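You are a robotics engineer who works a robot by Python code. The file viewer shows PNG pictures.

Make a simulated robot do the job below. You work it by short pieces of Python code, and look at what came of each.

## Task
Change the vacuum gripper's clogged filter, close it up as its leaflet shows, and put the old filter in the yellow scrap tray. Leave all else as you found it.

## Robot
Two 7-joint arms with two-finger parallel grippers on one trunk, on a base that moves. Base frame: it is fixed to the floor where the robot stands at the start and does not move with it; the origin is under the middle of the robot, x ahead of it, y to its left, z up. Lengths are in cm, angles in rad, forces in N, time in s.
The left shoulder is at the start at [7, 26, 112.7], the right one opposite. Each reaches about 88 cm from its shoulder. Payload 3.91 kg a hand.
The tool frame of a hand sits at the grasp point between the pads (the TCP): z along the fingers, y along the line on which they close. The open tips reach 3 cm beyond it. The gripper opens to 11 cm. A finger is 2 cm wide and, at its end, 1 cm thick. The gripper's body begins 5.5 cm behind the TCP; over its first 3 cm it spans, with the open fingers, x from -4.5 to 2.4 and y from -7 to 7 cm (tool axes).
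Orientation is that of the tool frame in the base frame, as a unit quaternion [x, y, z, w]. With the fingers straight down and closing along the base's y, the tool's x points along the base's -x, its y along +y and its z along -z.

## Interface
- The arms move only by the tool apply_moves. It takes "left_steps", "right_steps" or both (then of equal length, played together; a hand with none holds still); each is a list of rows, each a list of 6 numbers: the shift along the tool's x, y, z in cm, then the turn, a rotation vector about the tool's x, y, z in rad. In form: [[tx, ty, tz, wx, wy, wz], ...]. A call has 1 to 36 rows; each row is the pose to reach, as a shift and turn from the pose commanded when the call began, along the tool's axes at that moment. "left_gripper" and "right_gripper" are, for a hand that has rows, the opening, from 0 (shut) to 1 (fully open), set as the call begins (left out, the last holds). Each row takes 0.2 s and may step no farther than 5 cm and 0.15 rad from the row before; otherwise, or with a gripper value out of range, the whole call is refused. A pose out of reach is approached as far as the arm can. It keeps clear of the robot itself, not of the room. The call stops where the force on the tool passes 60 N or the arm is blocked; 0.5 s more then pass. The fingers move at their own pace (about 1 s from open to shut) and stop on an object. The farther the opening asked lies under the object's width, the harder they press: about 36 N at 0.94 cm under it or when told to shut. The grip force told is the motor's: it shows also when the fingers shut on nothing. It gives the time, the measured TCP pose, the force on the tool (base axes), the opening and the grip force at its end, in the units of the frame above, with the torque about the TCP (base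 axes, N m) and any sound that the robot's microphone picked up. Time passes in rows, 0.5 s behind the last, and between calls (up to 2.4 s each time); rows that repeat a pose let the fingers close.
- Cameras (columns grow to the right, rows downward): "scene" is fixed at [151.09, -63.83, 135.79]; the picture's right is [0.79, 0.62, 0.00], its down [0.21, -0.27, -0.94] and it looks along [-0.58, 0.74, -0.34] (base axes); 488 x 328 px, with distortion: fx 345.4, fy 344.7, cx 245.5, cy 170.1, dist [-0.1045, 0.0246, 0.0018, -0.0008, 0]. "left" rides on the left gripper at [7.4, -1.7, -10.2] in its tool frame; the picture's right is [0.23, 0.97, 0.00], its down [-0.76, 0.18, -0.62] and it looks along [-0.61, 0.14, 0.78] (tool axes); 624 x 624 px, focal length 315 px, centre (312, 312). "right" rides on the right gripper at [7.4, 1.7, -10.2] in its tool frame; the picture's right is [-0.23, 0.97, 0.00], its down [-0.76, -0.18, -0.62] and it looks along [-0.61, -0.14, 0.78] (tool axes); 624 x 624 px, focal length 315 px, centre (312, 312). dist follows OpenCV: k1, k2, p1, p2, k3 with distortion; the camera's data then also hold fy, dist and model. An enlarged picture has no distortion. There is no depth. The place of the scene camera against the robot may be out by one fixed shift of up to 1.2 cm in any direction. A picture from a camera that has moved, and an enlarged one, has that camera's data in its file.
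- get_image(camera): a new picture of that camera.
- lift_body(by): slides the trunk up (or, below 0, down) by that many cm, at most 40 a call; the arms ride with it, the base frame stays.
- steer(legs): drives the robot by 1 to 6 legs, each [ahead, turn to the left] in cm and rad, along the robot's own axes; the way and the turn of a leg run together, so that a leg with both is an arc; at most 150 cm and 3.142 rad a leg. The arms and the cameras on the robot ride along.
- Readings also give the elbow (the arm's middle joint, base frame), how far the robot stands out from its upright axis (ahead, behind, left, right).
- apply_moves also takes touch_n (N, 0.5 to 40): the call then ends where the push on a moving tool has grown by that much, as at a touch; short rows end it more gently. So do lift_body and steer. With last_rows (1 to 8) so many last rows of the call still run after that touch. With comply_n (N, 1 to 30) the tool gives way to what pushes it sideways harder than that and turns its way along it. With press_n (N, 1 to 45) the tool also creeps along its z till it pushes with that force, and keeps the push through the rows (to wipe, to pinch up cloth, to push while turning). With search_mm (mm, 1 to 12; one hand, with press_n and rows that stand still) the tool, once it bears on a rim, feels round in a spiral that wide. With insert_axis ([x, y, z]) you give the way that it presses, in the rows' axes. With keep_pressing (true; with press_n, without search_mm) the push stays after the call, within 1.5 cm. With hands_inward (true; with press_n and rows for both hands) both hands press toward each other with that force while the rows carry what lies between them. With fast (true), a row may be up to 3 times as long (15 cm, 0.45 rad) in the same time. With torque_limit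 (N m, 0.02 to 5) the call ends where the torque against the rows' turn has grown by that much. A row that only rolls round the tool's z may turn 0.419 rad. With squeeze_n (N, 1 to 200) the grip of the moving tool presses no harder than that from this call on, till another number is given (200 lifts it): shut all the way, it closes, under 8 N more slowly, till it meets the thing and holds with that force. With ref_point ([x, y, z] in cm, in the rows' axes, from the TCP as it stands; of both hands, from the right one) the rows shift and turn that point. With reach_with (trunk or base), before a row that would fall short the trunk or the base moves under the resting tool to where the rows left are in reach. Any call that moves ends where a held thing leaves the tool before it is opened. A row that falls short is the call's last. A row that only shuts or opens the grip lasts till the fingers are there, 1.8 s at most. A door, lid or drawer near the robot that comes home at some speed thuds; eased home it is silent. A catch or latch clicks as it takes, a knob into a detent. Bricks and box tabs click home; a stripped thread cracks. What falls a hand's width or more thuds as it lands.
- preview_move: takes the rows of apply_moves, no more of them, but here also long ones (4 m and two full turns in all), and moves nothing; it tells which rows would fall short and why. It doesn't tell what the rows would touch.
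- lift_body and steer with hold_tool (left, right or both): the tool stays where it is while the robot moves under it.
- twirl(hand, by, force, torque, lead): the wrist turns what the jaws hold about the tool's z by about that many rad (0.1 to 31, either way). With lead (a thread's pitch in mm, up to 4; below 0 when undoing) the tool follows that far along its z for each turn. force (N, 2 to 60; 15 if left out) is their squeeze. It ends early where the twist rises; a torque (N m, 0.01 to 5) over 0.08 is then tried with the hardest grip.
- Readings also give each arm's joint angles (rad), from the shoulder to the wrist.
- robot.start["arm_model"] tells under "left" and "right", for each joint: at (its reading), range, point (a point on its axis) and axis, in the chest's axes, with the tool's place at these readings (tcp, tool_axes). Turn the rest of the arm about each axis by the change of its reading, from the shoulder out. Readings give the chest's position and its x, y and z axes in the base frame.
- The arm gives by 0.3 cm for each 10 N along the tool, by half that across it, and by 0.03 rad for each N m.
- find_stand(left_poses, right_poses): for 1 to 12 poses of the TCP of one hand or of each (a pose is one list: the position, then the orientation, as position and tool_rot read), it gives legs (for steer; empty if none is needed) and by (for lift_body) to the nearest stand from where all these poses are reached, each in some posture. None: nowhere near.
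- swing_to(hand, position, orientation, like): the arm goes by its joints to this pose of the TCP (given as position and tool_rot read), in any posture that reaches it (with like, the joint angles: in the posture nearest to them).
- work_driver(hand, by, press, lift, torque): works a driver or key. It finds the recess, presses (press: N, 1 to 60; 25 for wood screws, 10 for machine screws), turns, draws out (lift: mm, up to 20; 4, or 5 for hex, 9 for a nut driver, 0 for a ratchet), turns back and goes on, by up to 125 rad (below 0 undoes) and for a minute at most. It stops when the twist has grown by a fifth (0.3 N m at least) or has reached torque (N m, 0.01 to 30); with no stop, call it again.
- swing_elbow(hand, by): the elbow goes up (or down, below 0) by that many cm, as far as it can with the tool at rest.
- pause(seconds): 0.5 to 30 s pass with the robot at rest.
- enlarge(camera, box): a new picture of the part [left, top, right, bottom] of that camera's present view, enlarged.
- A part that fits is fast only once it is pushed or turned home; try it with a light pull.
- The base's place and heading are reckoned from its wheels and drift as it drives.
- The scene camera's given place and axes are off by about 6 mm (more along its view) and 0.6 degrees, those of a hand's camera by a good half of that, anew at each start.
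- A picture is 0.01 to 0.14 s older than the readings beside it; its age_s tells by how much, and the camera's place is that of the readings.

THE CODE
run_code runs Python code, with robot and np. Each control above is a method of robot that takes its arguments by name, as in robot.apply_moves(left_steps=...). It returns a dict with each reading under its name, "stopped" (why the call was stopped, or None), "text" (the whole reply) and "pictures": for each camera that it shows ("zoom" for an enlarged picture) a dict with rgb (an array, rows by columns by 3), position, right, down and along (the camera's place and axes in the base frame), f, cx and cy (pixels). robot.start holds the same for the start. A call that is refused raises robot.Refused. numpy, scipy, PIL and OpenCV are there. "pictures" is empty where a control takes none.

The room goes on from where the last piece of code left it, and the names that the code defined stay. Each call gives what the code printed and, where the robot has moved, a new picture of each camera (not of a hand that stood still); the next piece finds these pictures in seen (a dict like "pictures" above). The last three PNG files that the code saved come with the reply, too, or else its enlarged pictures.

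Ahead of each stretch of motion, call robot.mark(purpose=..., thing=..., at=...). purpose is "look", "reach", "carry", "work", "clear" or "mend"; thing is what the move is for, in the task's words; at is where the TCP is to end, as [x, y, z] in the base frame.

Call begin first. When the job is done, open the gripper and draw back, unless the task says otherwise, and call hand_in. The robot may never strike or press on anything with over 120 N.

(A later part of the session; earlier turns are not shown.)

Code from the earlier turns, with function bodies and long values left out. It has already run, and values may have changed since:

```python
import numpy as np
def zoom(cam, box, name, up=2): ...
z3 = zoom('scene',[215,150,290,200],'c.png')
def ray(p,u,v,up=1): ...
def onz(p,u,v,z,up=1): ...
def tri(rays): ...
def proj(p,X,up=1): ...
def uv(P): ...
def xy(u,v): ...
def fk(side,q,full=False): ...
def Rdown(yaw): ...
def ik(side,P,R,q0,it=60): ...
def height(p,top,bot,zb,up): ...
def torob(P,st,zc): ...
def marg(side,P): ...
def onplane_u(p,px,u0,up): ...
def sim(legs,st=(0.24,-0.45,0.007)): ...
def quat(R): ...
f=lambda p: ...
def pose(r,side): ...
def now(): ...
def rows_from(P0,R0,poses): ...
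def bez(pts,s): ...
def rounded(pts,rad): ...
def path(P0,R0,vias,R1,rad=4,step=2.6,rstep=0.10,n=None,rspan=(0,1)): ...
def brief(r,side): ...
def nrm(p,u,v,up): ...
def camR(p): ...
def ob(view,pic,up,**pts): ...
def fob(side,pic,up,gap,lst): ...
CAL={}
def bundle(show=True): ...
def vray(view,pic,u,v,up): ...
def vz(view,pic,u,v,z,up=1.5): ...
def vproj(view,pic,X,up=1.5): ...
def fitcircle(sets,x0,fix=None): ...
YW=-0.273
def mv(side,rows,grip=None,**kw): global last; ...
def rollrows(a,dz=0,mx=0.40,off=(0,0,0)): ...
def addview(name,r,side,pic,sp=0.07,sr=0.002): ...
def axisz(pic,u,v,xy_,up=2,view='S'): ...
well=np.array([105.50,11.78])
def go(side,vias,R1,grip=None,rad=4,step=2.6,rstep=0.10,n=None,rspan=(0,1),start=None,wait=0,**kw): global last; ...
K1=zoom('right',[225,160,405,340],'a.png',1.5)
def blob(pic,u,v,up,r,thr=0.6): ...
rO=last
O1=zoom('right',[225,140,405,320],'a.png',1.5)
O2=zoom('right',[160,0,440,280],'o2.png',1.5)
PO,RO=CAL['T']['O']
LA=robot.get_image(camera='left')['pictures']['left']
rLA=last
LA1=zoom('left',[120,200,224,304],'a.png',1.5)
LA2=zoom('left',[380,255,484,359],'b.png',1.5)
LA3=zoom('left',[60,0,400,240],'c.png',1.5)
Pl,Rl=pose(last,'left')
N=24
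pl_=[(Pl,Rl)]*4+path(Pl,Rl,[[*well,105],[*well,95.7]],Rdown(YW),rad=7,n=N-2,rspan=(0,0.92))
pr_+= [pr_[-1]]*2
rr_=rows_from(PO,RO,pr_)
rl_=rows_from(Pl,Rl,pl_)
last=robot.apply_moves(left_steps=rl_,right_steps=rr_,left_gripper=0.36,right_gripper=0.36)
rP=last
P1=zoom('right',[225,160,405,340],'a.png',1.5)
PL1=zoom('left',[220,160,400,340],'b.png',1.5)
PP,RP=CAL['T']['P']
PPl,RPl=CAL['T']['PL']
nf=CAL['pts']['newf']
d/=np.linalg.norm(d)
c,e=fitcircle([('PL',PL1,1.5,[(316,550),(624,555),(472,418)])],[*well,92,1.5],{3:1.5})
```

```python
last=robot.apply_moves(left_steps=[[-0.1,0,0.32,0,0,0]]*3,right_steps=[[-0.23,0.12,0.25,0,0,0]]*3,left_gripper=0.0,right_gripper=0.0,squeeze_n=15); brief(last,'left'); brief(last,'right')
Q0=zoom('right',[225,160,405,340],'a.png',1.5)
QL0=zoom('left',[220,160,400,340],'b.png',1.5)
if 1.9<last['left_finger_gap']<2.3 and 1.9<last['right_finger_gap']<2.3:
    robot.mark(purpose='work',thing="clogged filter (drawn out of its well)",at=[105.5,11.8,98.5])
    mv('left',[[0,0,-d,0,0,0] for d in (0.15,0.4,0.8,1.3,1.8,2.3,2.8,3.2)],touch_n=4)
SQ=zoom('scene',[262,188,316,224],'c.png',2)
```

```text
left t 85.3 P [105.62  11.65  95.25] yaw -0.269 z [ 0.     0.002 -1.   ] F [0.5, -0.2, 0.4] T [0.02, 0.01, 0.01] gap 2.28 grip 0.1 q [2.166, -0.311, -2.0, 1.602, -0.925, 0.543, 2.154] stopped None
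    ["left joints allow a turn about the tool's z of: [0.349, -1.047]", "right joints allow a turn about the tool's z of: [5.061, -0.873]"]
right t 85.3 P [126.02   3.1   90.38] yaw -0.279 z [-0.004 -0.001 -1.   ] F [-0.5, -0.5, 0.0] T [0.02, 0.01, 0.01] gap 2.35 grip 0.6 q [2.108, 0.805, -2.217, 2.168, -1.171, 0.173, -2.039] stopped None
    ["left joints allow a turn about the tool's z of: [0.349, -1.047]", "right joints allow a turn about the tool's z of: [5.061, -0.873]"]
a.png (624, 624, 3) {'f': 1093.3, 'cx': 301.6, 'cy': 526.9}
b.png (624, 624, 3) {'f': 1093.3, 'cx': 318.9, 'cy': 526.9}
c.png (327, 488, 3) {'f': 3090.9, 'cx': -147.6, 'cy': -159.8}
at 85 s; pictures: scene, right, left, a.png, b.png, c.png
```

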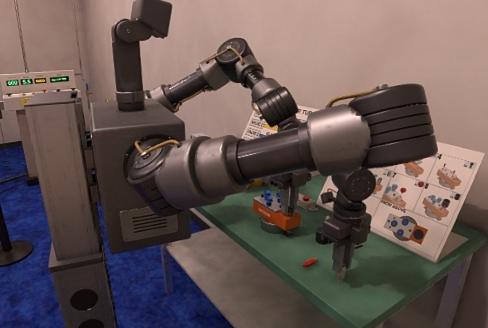

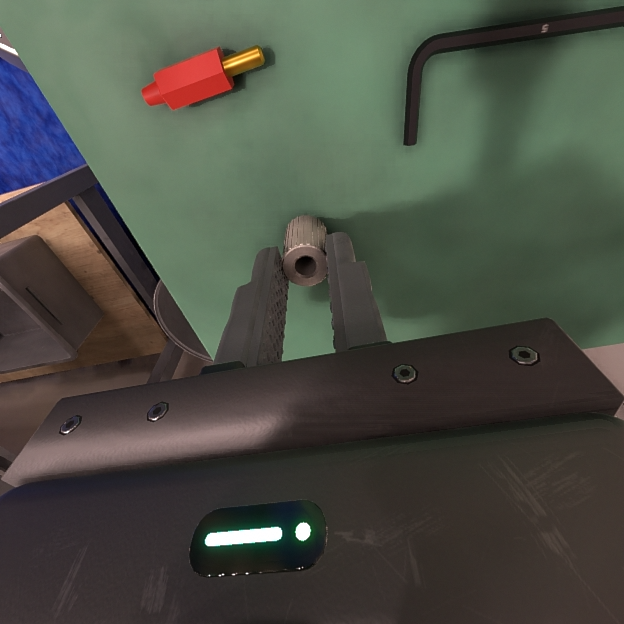

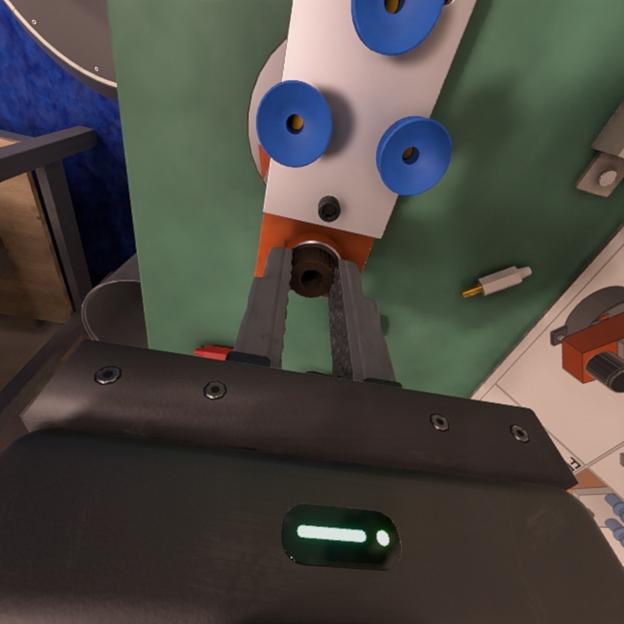

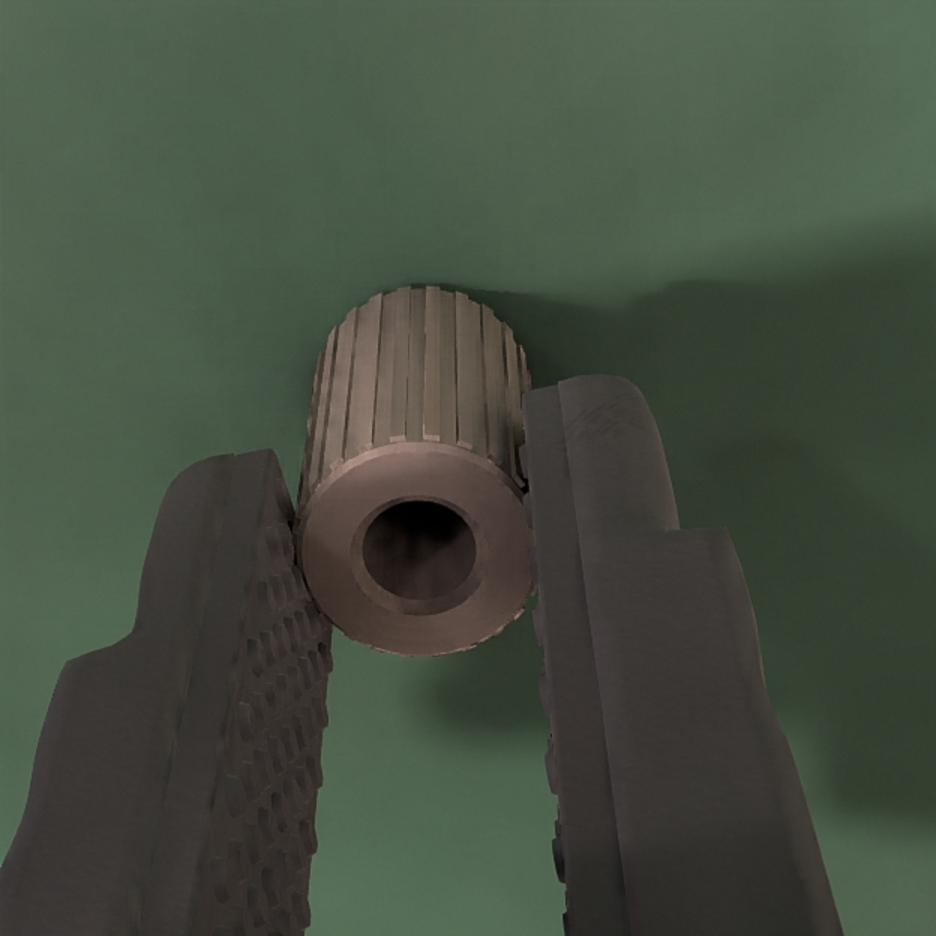

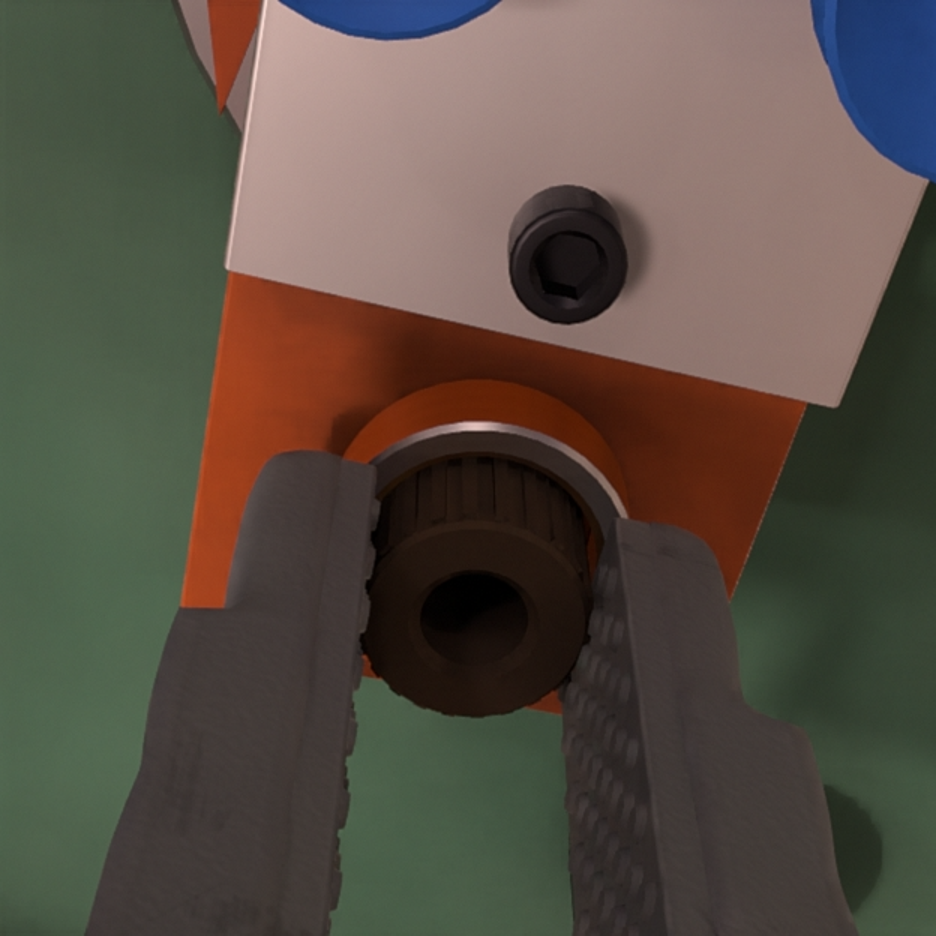

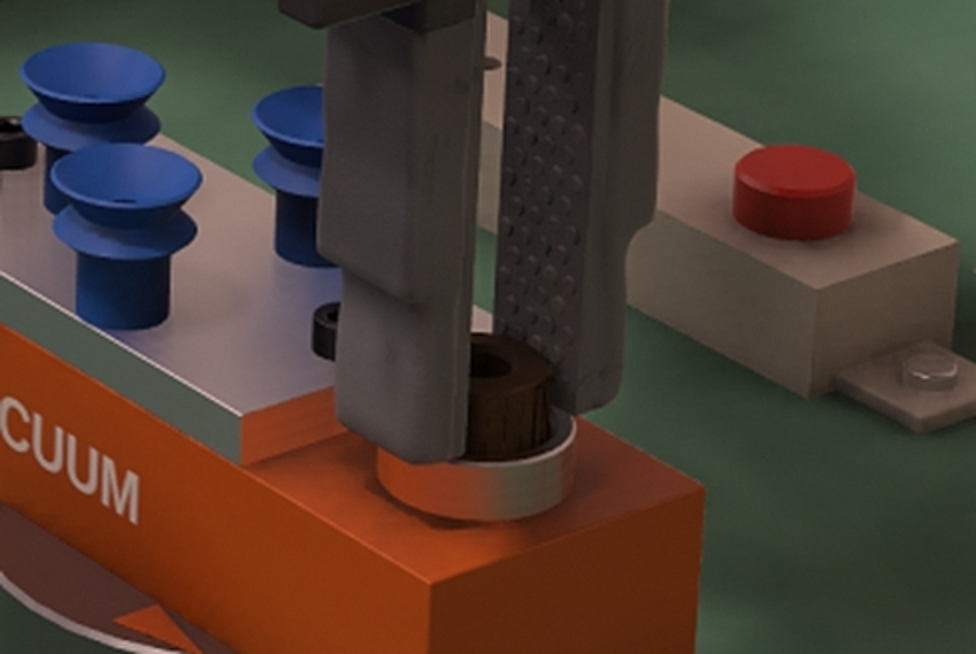

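```python
Qfull=seen['right']
robot.mark(purpose='work',thing="clogged filter (drawn out of its well)",at=[105.5,11.8,98.5])
mv('left',[[0,0,-d,0,0,0] for d in (0.15,0.4,0.8,1.3,1.8,2.3,2.8,3.2)],touch_n=4); brief(last,'right')
rQ=last
SQ=zoom('scene',[262,188,316,224],'c.png',2)
Q1=zoom('right',[225,160,405,340],'q1.png',1.5)
QL1=zoom('left',[220,160,400,340],'b.png',1.5)
```

```text
left t 87.4 P [105.56  11.76  98.47] yaw -0.269 z [ 0.002  0.002 -1.   ] F [0.8, 1.0, 0.2] T [0.02, 0.0, 0.0] gap 2.05 grip 13.2 q [2.234, -0.297, -1.977, 1.59, -0.932, 0.616, 2.143] stopped None
    ["left joints allow a turn about the tool's z of: [0.349, -1.047]"]
right t 87.4 P [125.89   3.04  90.49] yaw -0.279 z [-0.004 -0.001 -1.   ] F [0.3, 0.0, -0.6] T [-0.01, 0.0, 0.0] gap 2.02 grip 13.2 q [2.112, 0.806, -2.215, 2.169, -1.173, 0.175, -2.039] stopped None
    ["left joints allow a turn about the tool's z of: [0.349, -1.047]"]
c.png (327, 488, 3) {'f': 3090.9, 'cx': -147.6, 'cy': -159.8}
q1.png (624, 624, 3) {'f': 1093.3, 'cx': 301.6, 'cy': 526.9}
b.png (624, 624, 3) {'f': 1093.3, 'cx': 318.9, 'cy': 526.9}
at 87 s; pictures: scene, left, c.png, q1.png, b.png
```

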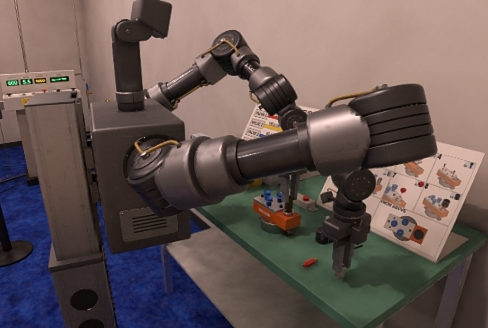

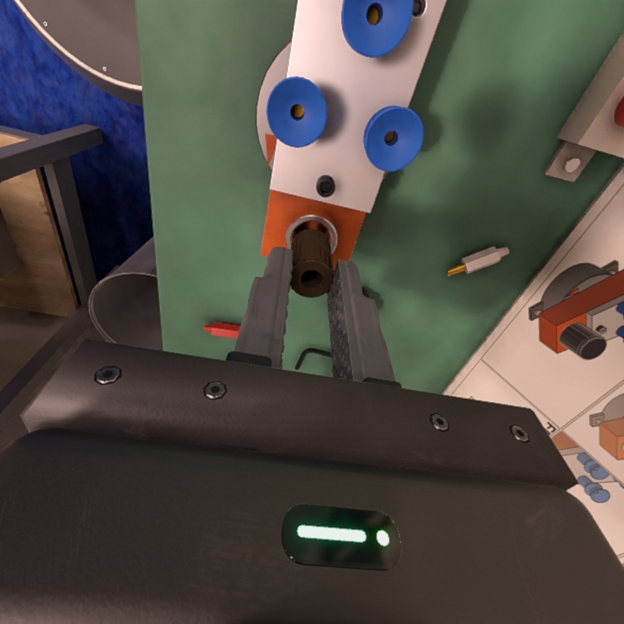

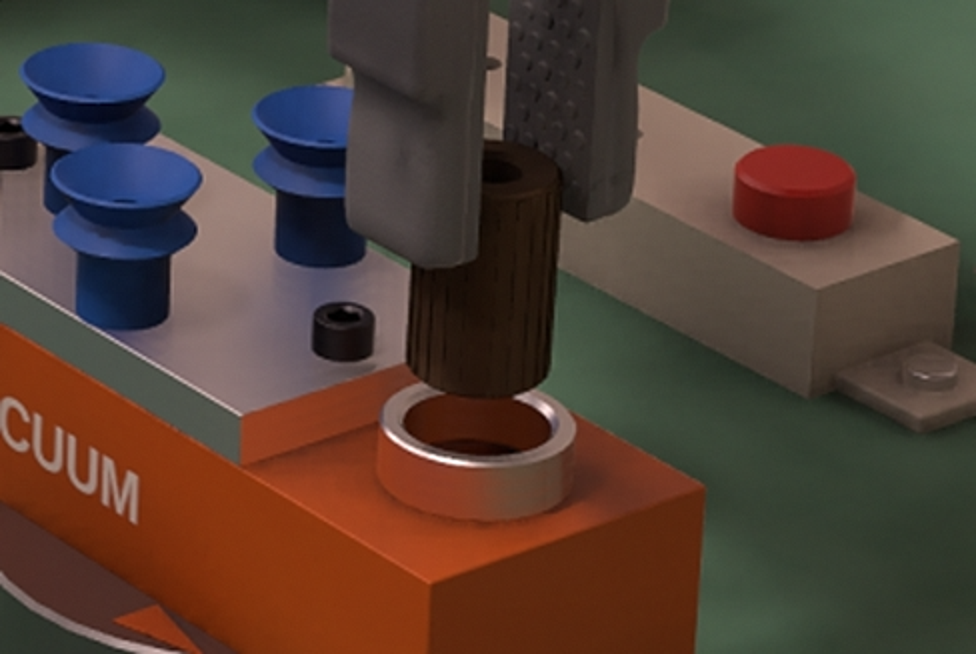

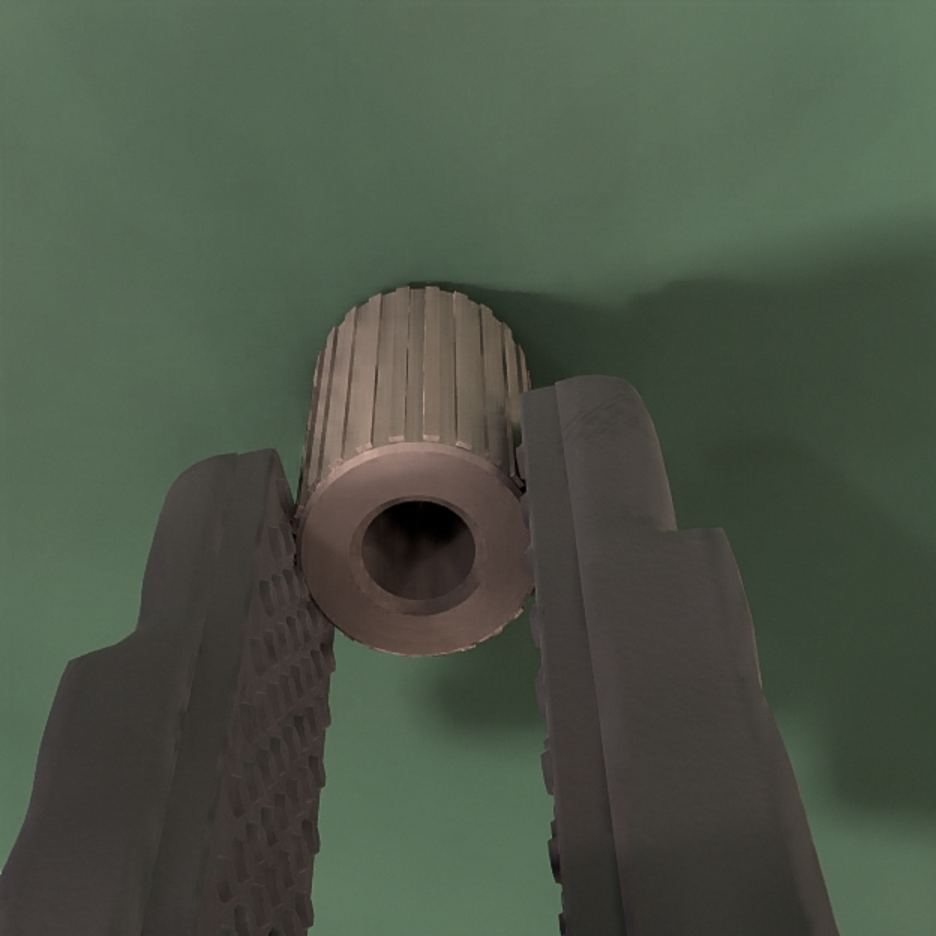

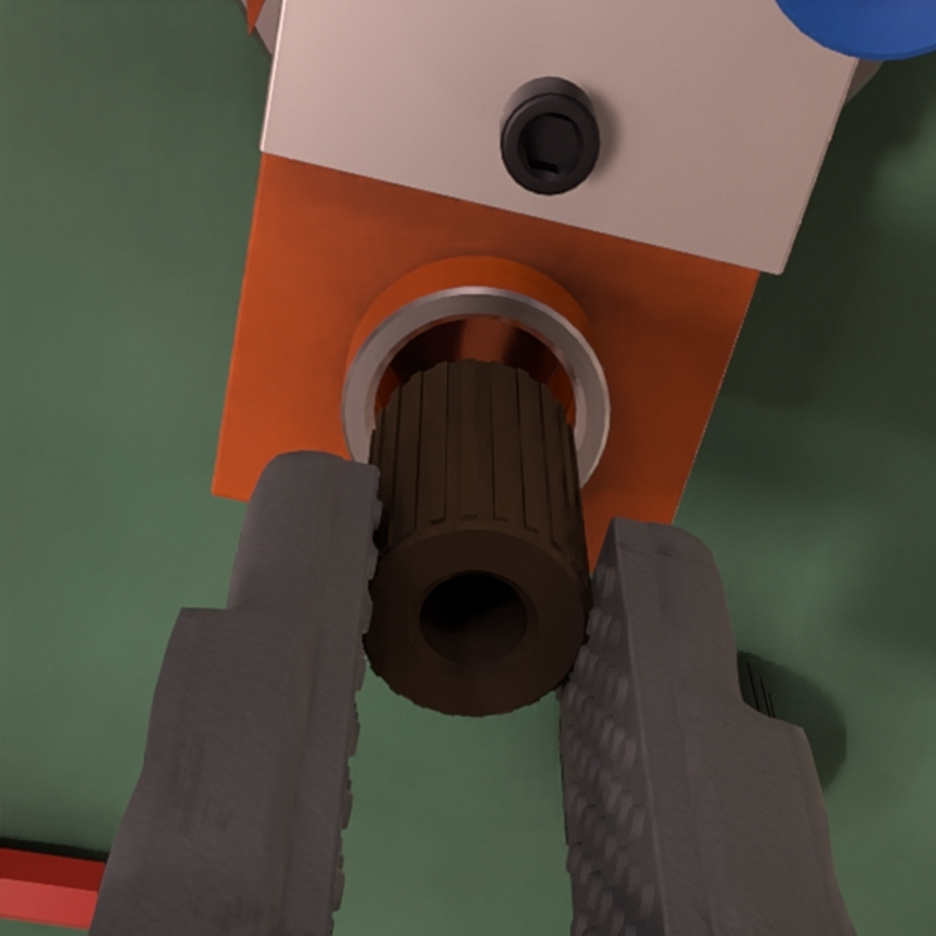

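```python
addview('Q',rQ,'right',Q1); ob('Q',Q1,1.5,newf=(418,555)); ob('Q',Qfull,1,rtip=(263.5,55.5),keyend=(409.5,143))
bundle(False); PQ,RQ=CAL['T']['Q']; print(PQ,RQ.T@(CAL['pts']['newf']-PQ))
c,e=fitcircle([('Q',Q1,1.5,[(293,545),(420,434),(418,657),(510,480),(335,628),(505,625)])],[*nf,1.1],{2:88.21}); filt_t=RQ.T@(c[:3]-PQ); print(filt_t,c[3],e)
tc=np.array([vz('S',z3,u,v,87.9,2) for u,v in ((126,362),(295,453),(610,358),(430,280))]); print(tc, vz('LA',LA3,593,300,87.9),vz('LA',LA3,836,300,87.9))
trayc=tc.mean(0); print(trayc)
evv=np.array([-np.sin(YW),np.cos(YW)]); tp=trayc[:2]+evv*1.0
Pl,Rl=pose(last,'left'); N=19
pl_=path(Pl,Rl,[[*Pl[:2],102.5],[*tp,102.5],[*tp,99]],Rdown(YW),rad=[3.5,3.5],n=N); pl_+=[pl_[-1]]
pr_=[(PQ,RQ)]+path(PQ,RQ,[[*PQ[:2],100.5],[*well,100.5],[*well,98.5]],RQ,rad=[7,2],n=N)
rr_=rows_from(PQ,RQ,pr_); rl_=rows_from(Pl,Rl,pl_)
t=robot.preview_move(left_steps=rl_,right_steps=rr_)['text']; print(t)
if t.startswith('every row is in reach'):
    robot.mark(purpose='carry',thing="new filter",at=[105.5,11.78,95.25])
    last=robot.apply_moves(left_steps=rl_,right_steps=rr_); brief(last,'left'); brief(last,'right'); rR=last
    R1=zoom('right',[225,150,405,330],'a.png',1.5)
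    R2=zoom('right',[160,0,400,240],'b.png',1.5)
    SR=zoom('scene',[262,188,316,224],'c.png',2)
```

```text
rms 0.48 mountR [-0.315  0.138  0.019] [0.099 0.289 0.253] mountL [ 0.537 -0.105 -0.267] [ 0.197  0.009 -0.123] finger [-0.037  0.064  0.006]
[125.889   3.12   90.468] [ 0.052 -0.023  2.243]
[ 0.073 -0.031  2.259] 1.0834137979931109 0.03084608115479104
[[67.18  27.027 87.9  ]
 [75.5   24.94  87.9  ]
 [77.829 36.301 87.9  ]
 [69.628 38.025 87.9  ]] [78.216 36.294 87.9  ] [69.46  38.285 87.9  ]
[72.534 31.573 87.9  ]
every row is in reach
left t 91.8 P [72.83 32.63 99.02] yaw -0.273 z [-0.003 -0.006 -1.   ] F [0.6, -0.4, 0.2] T [0.03, -0.03, -0.02] gap 2.05 grip 13.1 q [2.299, 0.621, -2.225, 2.051, -1.141, 0.429, 1.511] stopped None
    ["left joints allow a turn about the tool's z of: [4.538, -1.396]", "right joints allow a turn about the tool's z of: [4.363, -1.571]"]
right t 91.8 P [105.48  11.59  98.43] yaw -0.279 z [-0.004 -0.001 -1.   ] F [-0.6, 0.5, 0.1] T [0.01, 0.01, 0.01] gap 2.02 grip 13.1 q [2.169, 0.271, -1.927, 2.114, -1.11, 0.401, -1.484] stopped None
    ["left joints allow a turn about the tool's z of: [4.538, -1.396]", "right joints allow a turn about the tool's z of: [4.363, -1.571]"]
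a.png (624, 624, 3) {'f': 1093.3, 'cx': 301.6, 'cy': 561.6}
b.png (624, 624, 3) {'f': 820.0, 'cx': 395.2, 'cy': 811.2}
c.png (327, 488, 3) {'f': 3090.9, 'cx': -147.6, 'cy': -159.8}
at 92 s; pictures: scene, right, left, a.png, b.png, c.png
```

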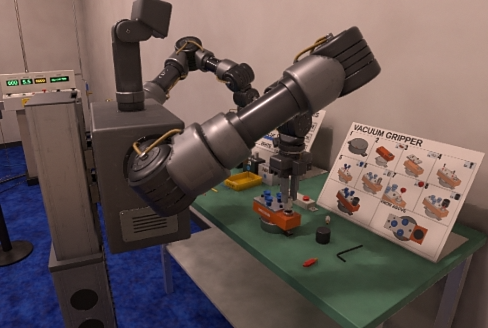

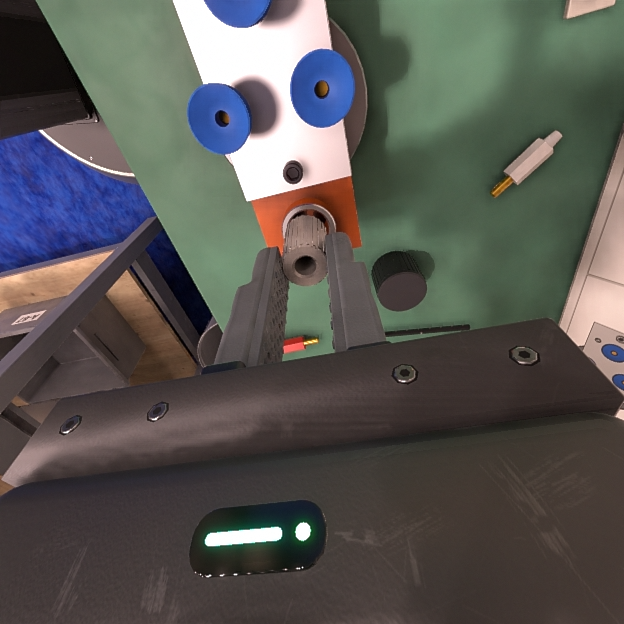

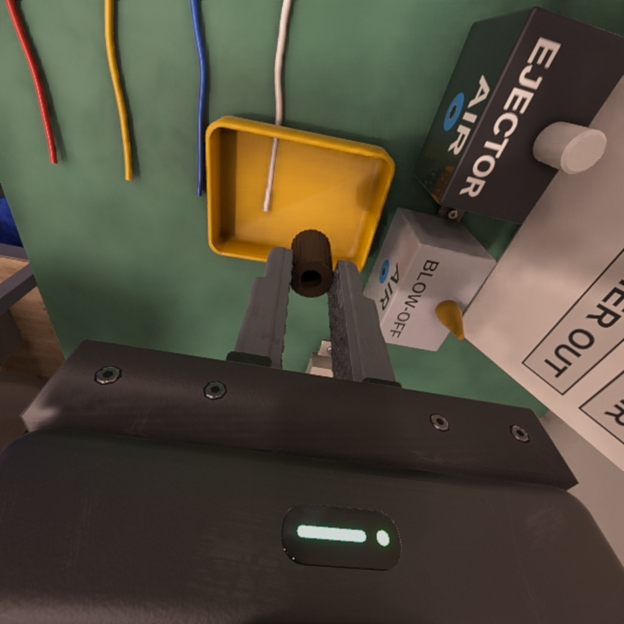

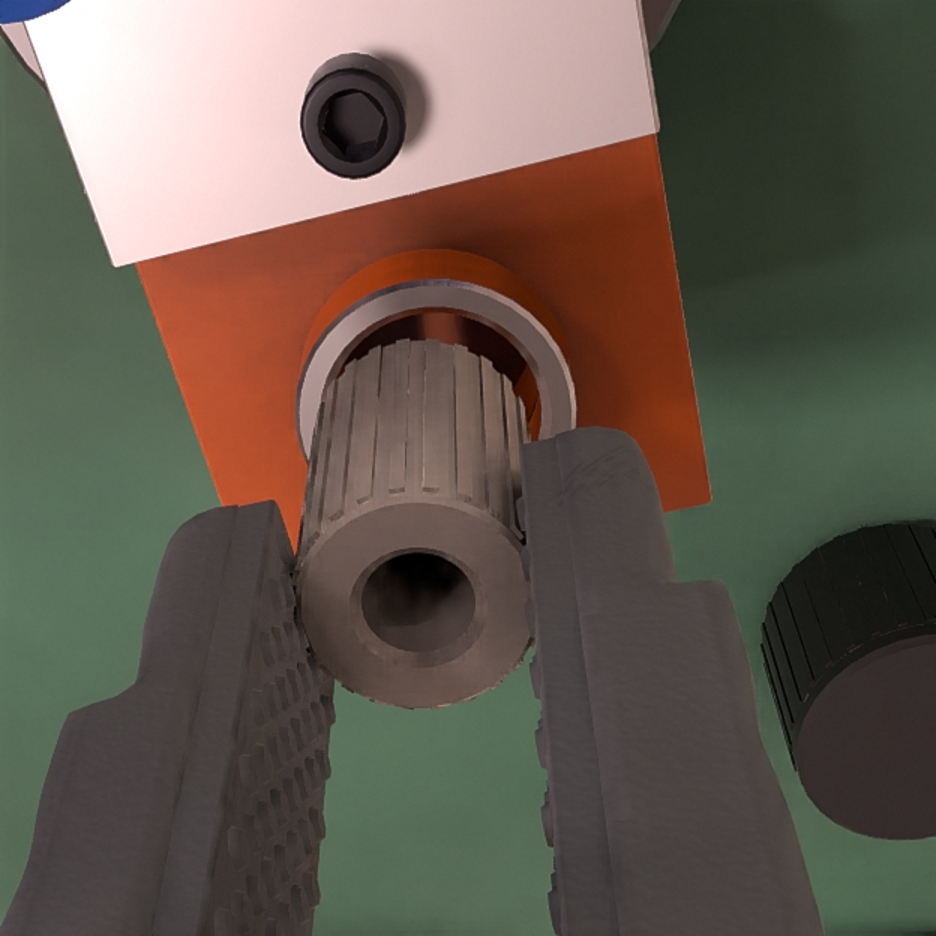

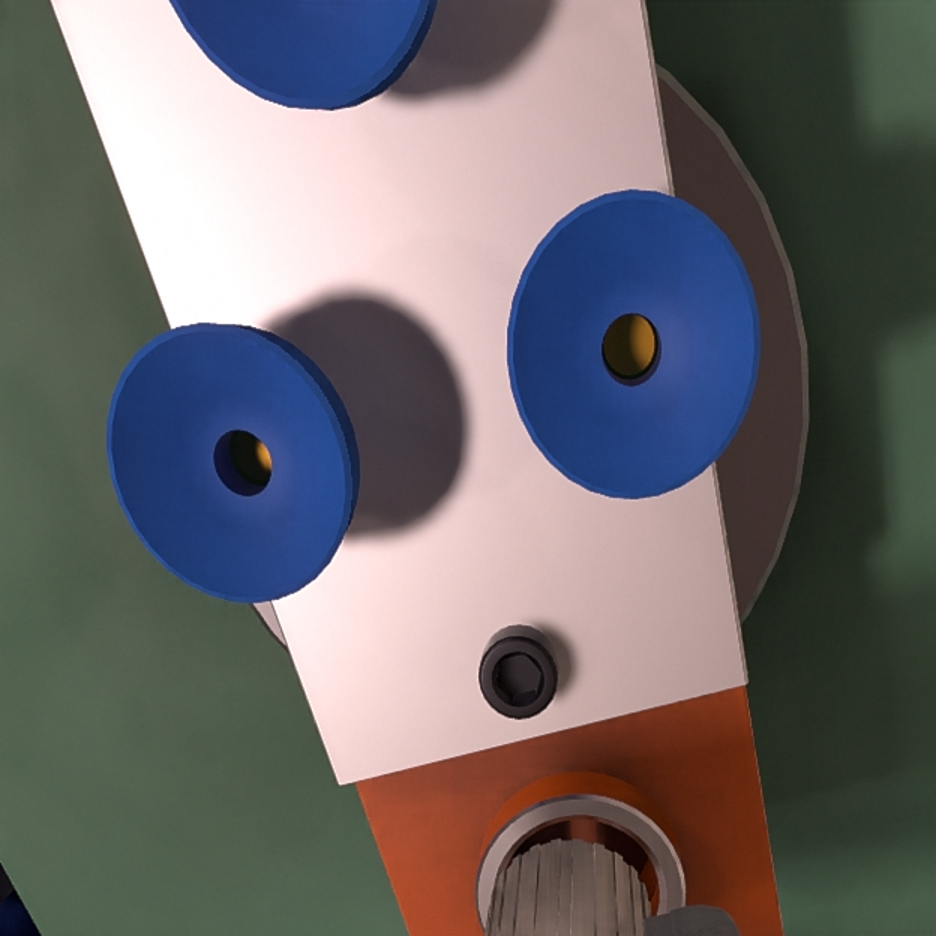

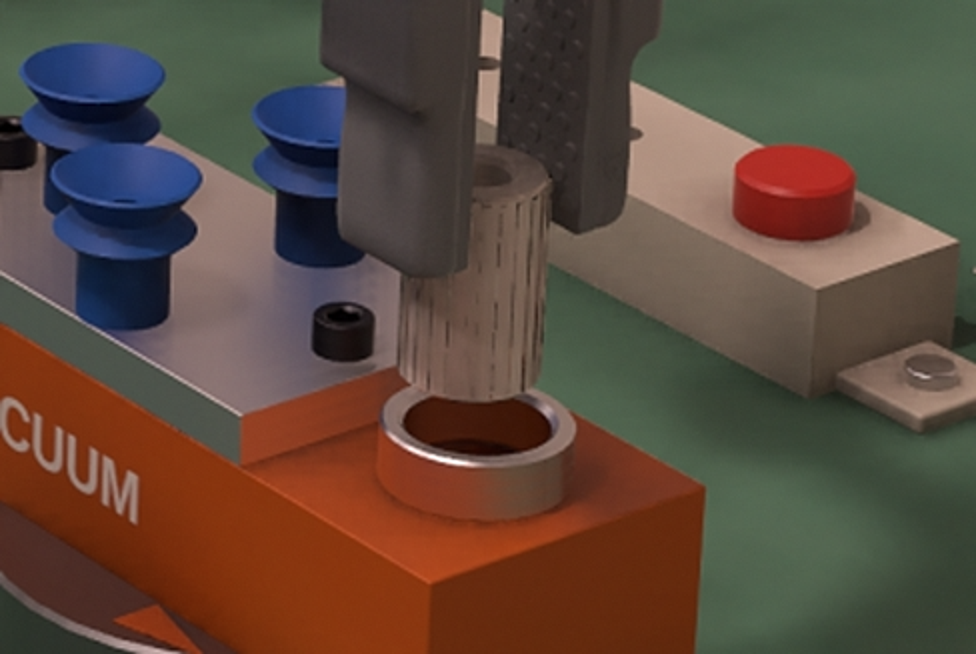

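```python
addview('R',rR,'right',R1); ob('R',R1,1.5,pf=(113,267),pb=(661,131),screw=(353,123),bb=(712,501)); ob('R',R2,1.5,cupf=(243.5,463),cupb=(631.5,349.5))
ob('R',seen['right'],1,wtip=(493.5,194.5))
bundle(False); PR,RR=CAL['T']['R']; print(PR,RR[:,2])
neckK=('K',K1,1.5,[(265,440),(580,445),(422,300),(280,500),(560,515)])
neckR=('R',R1,1.5,[(296,410),(577,412),(440,279),(340,317),(537,316)])
c,e=fitcircle([neckR],[*well,92,1.5],{2:92.03}); print('neck',c,e,RR.T@(c[:3]-PR))
c,e=fitcircle([neckK],[*well,92,1.5],{2:92.03}); print('neckK',c,e,RR.T@(c[:3]-PR))
c,e=fitcircle([('R',R1,1.5,[(420,338),(380,345),(346,365),(336,379),(467,346),(505,375),(524,405)])],[*well,93,1.1],{2:PR[2]-5.5,3:1.1}); print('foot',c,e,RR.T@(c[:3]-PR))
```

```text
rms 0.48 mountR [-0.313  0.137  0.017] [0.098 0.296 0.252] mountL [ 0.537 -0.106 -0.269] [ 0.2    0.012 -0.121] finger [-0.037  0.064  0.006]
[105.448  11.712  98.393] [-0.004 -0.001 -1.   ]
neck [105.544  11.796  92.03    1.501] 0.015975862623804238 [-0.09   0.117  6.362]
neckK [105.538  11.792  92.03    1.501] 0.007016745861343043 [-0.085  0.111  6.362]
foot [105.359  11.728  92.893   1.1  ] 0.011313110402471738 [ 0.072 -0.001  5.5  ]
at 92 s; pictures: none, as the robot has not moved
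```

```python
mv('right',[[-0.15,0.11,d,0,0,0] for d in (0.2,0.55,0.9,1.3,1.75,2.2,2.6,2.9,3.1,3.25,3.4)],touch_n=4)
rS=last
S1_=zoom('right',[225,160,405,340],'a.png',1.5)
SS=zoom('scene',[262,188,316,224],'c.png',2)
```

```text
right t 94.6 P [105.69  11.8   95.31] yaw -0.279 z [-0.004 -0.001 -1.   ] F [0.7, 0.4, 0.9] T [-0.02, -0.03, 0.0] gap 2.02 grip 12.7 q [2.115, 0.257, -1.974, 2.121, -1.08, 0.321, -1.48] stopped stopped in row 11 (right hand): the force on the tool changed by as much as was asked; the commanded pose now lies on the row's line, as far along as the tool got
    ["right joints allow a turn about the tool's z of: [4.363, -1.571]", "stopped in row 11 (right hand): the force on the tool changed by as much as was asked; the commanded pose now lies on the row's line, as far along as the tool got"]
a.png (624, 624, 3) {'f': 1093.3, 'cx': 301.6, 'cy': 526.9}
c.png (327, 488, 3) {'f': 3090.9, 'cx': -147.6, 'cy': -159.8}
at 95 s; pictures: scene, right, a.png, c.png
```

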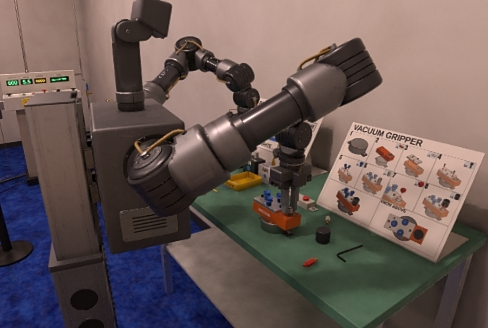

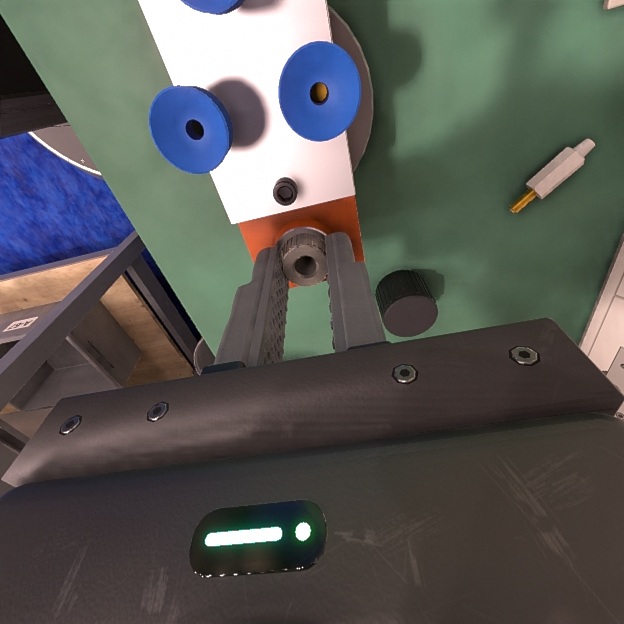

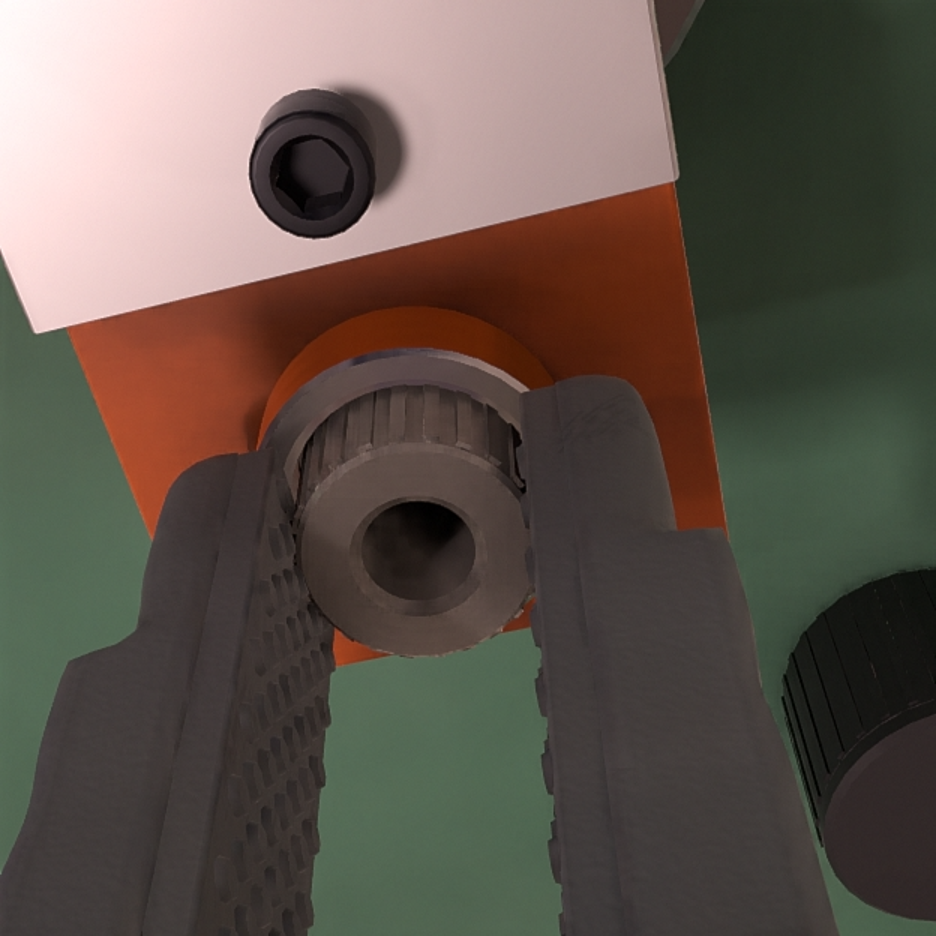

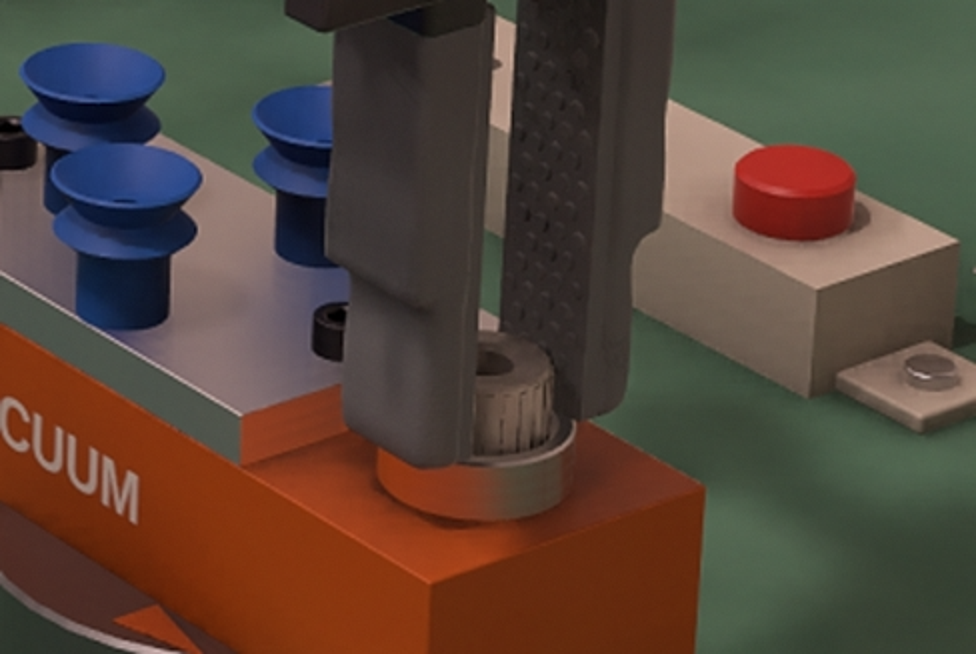

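```python
addview('SS',rS,'right',S1_); ob('SS',S1_,1.5,pf=(36,334),pb=(680,180),screw=(313,179))
ob('SS',seen['right'],1,cupf=(194.5,128.5),cupb=(319,92.5),wtip=(512,210.5))
bundle(False); PS,RS=CAL['T']['SS']; print(PS,RS[:,2]); h1=CAL['pts']['h1']; print(h1)
robot.mark(purpose='reach',thing="red plug",at=[100.15,30.91,90.2])
go('right',[[*PS[:2],98.5],[h1[0],h1[1],98],[h1[0],h1[1],90.45]],Rdown(YW),grip=0.33,rad=[2,5],step=2.2,start=(PS,RS),wait=2)
rT=last
T1=zoom('right',[225,140,405,320],'a.png',1.5)
T2=zoom('right',[160,0,440,280],'b.png',1.5)
ST=zoom('scene',[262,188,316,224],'c.png',2)
```

```text
rms 0.48 mountR [-0.314  0.136  0.019] [0.099 0.3   0.251] mountL [ 0.536 -0.105 -0.269] [ 0.203  0.009 -0.119] finger [-0.037  0.064  0.006]
[105.586  11.839  95.247] [-0.005 -0.001 -1.   ]
[100.18   30.933  87.076]
right t 98.4 P [100.43  30.87  90.38] yaw -0.269 z [ 0.002 -0.002 -1.   ] F [0.1, 0.1, 1.3] T [-0.03, 0.01, 0.03] gap 3.64 grip 0.0 q [1.93, -0.209, -2.169, 1.183, -1.059, 0.571, -1.894] stopped None
    ["right joints allow a turn about the tool's z of: [5.061, -1.396]"]
a.png (624, 624, 3) {'f': 1093.3, 'cx': 301.6, 'cy': 596.3}
b.png (624, 624, 3) {'f': 702.8, 'cx': 338.7, 'cy': 695.3}
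c.png (327, 488, 3) {'f': 3090.9, 'cx': -147.6, 'cy': -159.8}
at 98 s; pictures: scene, right, a.png, b.png, c.png
```

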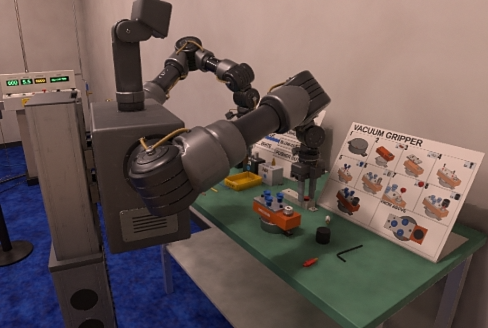

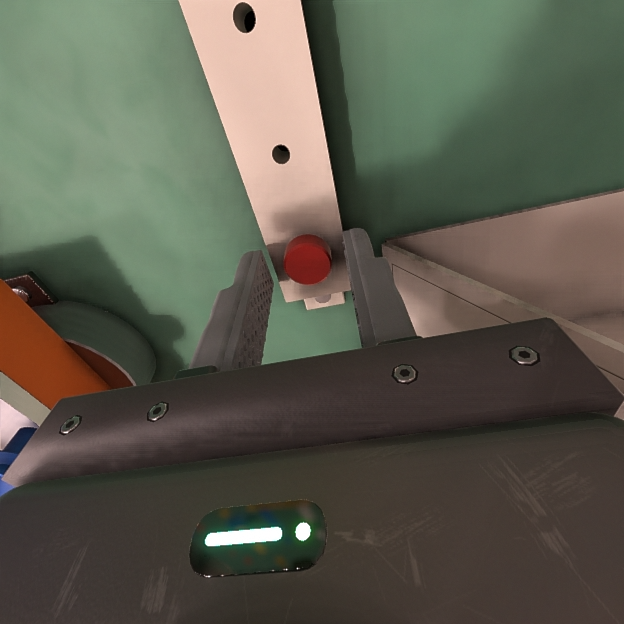

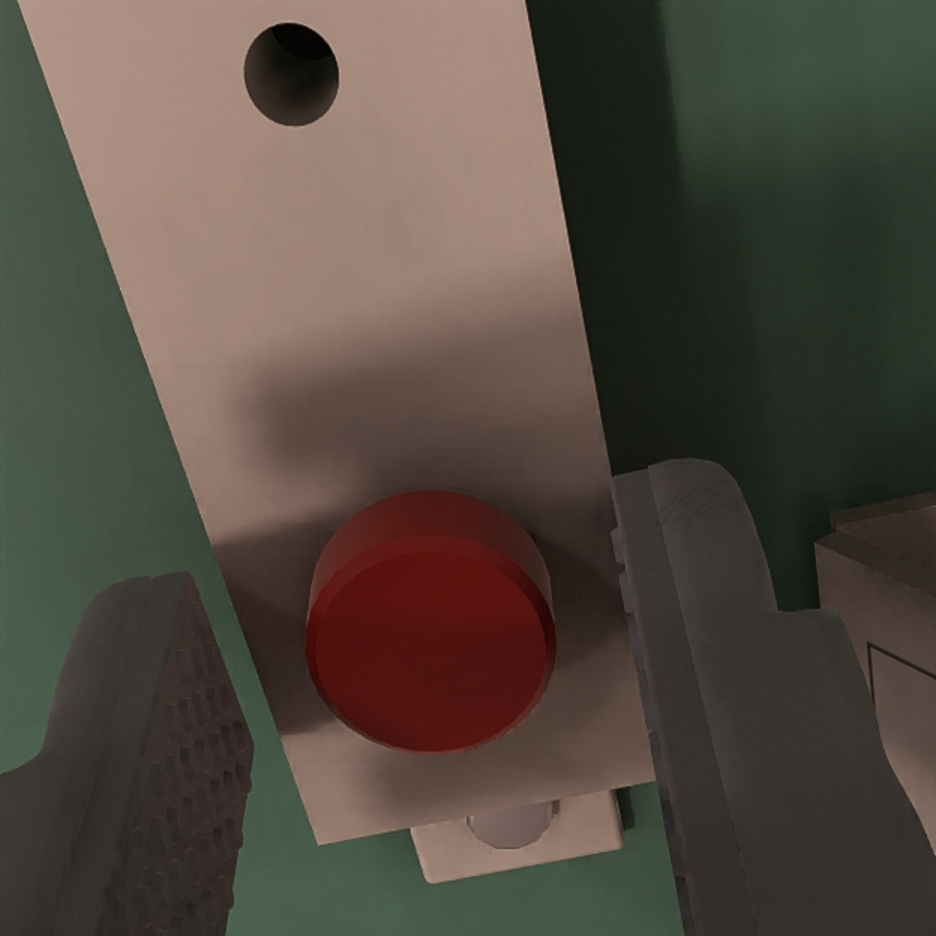

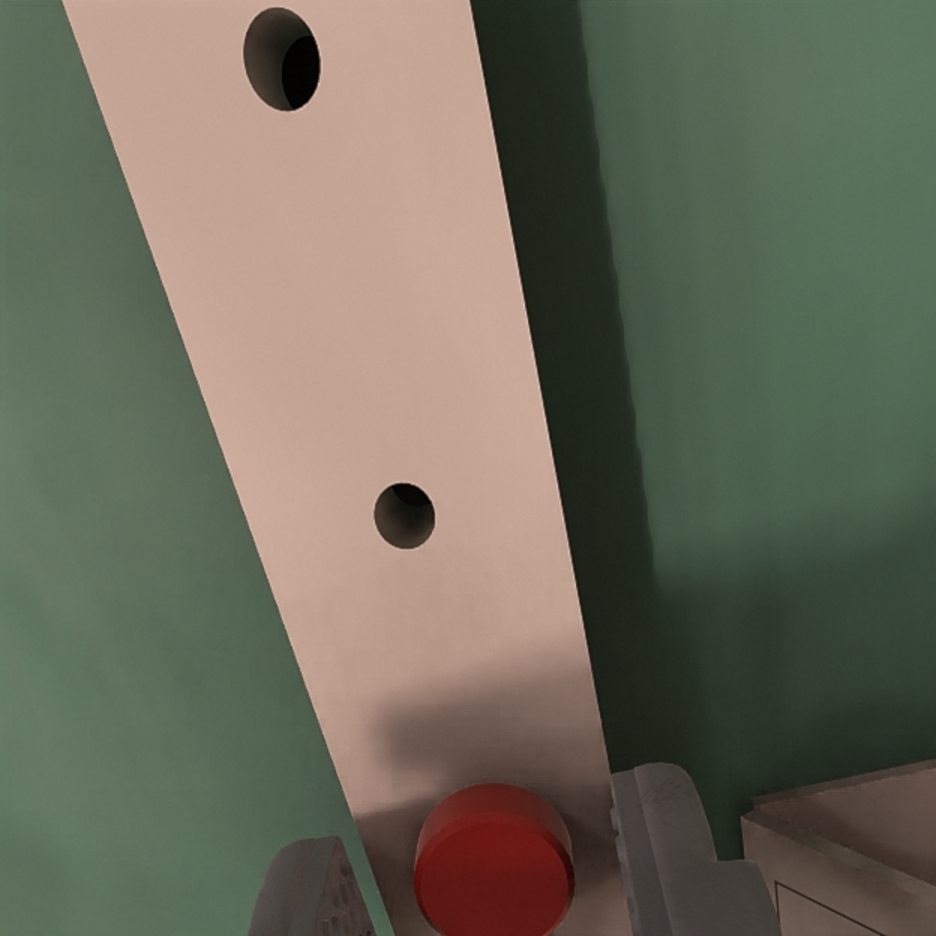

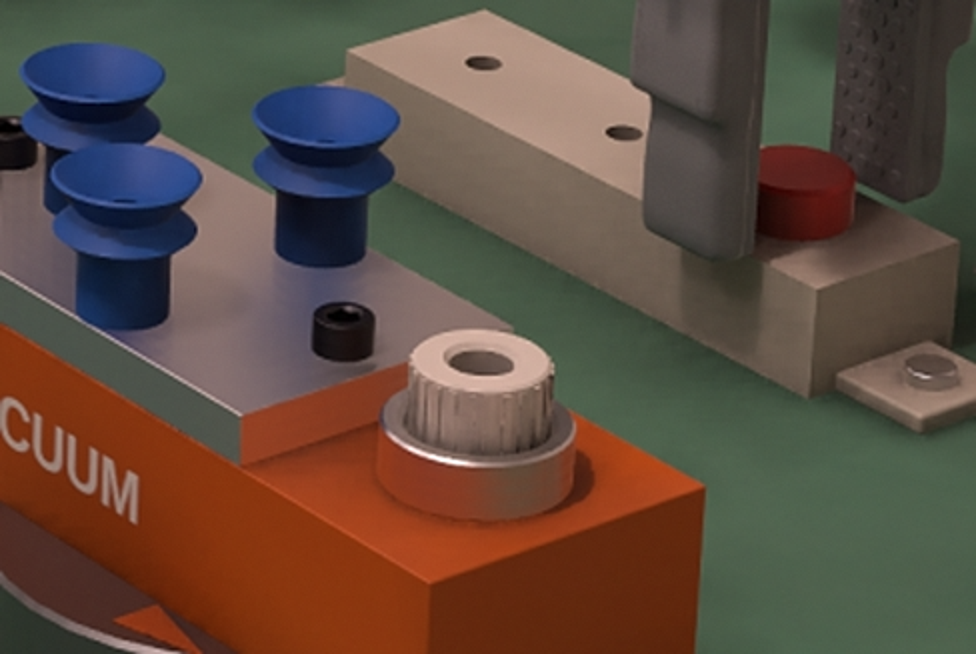

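```python
addview('T',rT,'right',T1); ob('T',T1,1.5,h2=blob(T1,291,75,1.5,70)[0],lf=(814,543),lf2=(868,643),k1=(318,844)); ob('T',T2,1.5,h3=blob(T2,282,60,1.5,60)[0])
bundle(False); PT,RT=CAL['T']['T']; h1=CAL['pts']['h1']; print(PT,RT[:,2],RT.T@(h1-PT))
c,e=fitcircle([('T',T1,1.5,[(305,640),(557,645),(432,534),(432,753)])],[*h1[:2],88,1.1],{2:h1[2]+0.89}); d=RT.T@(c[:3]-PT); print(d,c[3],e)
sh=np.array([d[0],d[1]+0.02,d[2]-2.24]); print(sh)
mv('right',[[*sh,0,0,0]]*4,grip=0.0,squeeze_n=15)
PU=PT+RT@sh
robot.mark(purpose='carry',thing="red plug",at=[105.5,11.8,96.15])
go('right',[[*PU[:2],99.5],[105.5,11.83,99.8],[105.5,11.83,99.2]],RT,rad=[7,0.6],step=2.0,start=(PU,RT),wait=1)
rU=last
U1=zoom('right',[225,150,405,330],'a.png',1.5)
U2=zoom('right',[265,190,355,280],'b.png',1.5)
SU=zoom('scene',[262,188,316,224],'c.png',2)
```

```text
rms 0.48 mountR [-0.31   0.135  0.021] [0.084 0.302 0.264] mountL [ 0.543 -0.105 -0.264] [ 0.174  0.003 -0.122] finger [-0.037  0.064  0.006]
[100.224  30.842  90.337] [ 0.002 -0.002 -1.   ] [0.074 0.096 3.254]
[0.054 0.094 2.364] 1.095851347110717 0.003921339792679168
[0.054 0.114 0.124]
right t 99.7 P [100.3   30.84  90.22] yaw -0.269 z [ 0.002 -0.002 -1.   ] F [-0.9, 0.7, 0.6] T [-0.01, 0.0, 0.01] gap 2.11 grip 13.8 q [1.927, -0.215, -2.176, 1.169, -1.059, 0.576, -1.899] stopped None
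    ["right joints allow a turn about the tool's z of: [5.061, -1.396]"]
right t 103.3 P [105.45  11.81  99.17] yaw -0.269 z [ 0.002 -0.002 -1.   ] F [0.1, 0.4, 0.3] T [0.03, 0.02, 0.0] gap 2.1 grip 13.8 q [2.183, 0.269, -1.915, 2.105, -1.126, 0.424, -1.497] stopped None
    ["right joints allow a turn about the tool's z of: [4.538, -1.571]"]
a.png (624, 624, 3) {'f': 1093.3, 'cx': 301.6, 'cy': 561.6}
b.png (624, 624, 3) {'f': 2186.6, 'cx': 325.9, 'cy': 845.9}
c.png (327, 488, 3) {'f': 3090.9, 'cx': -147.6, 'cy': -159.8}
at 103 s; pictures: scene, right, a.png, b.png, c.png
```

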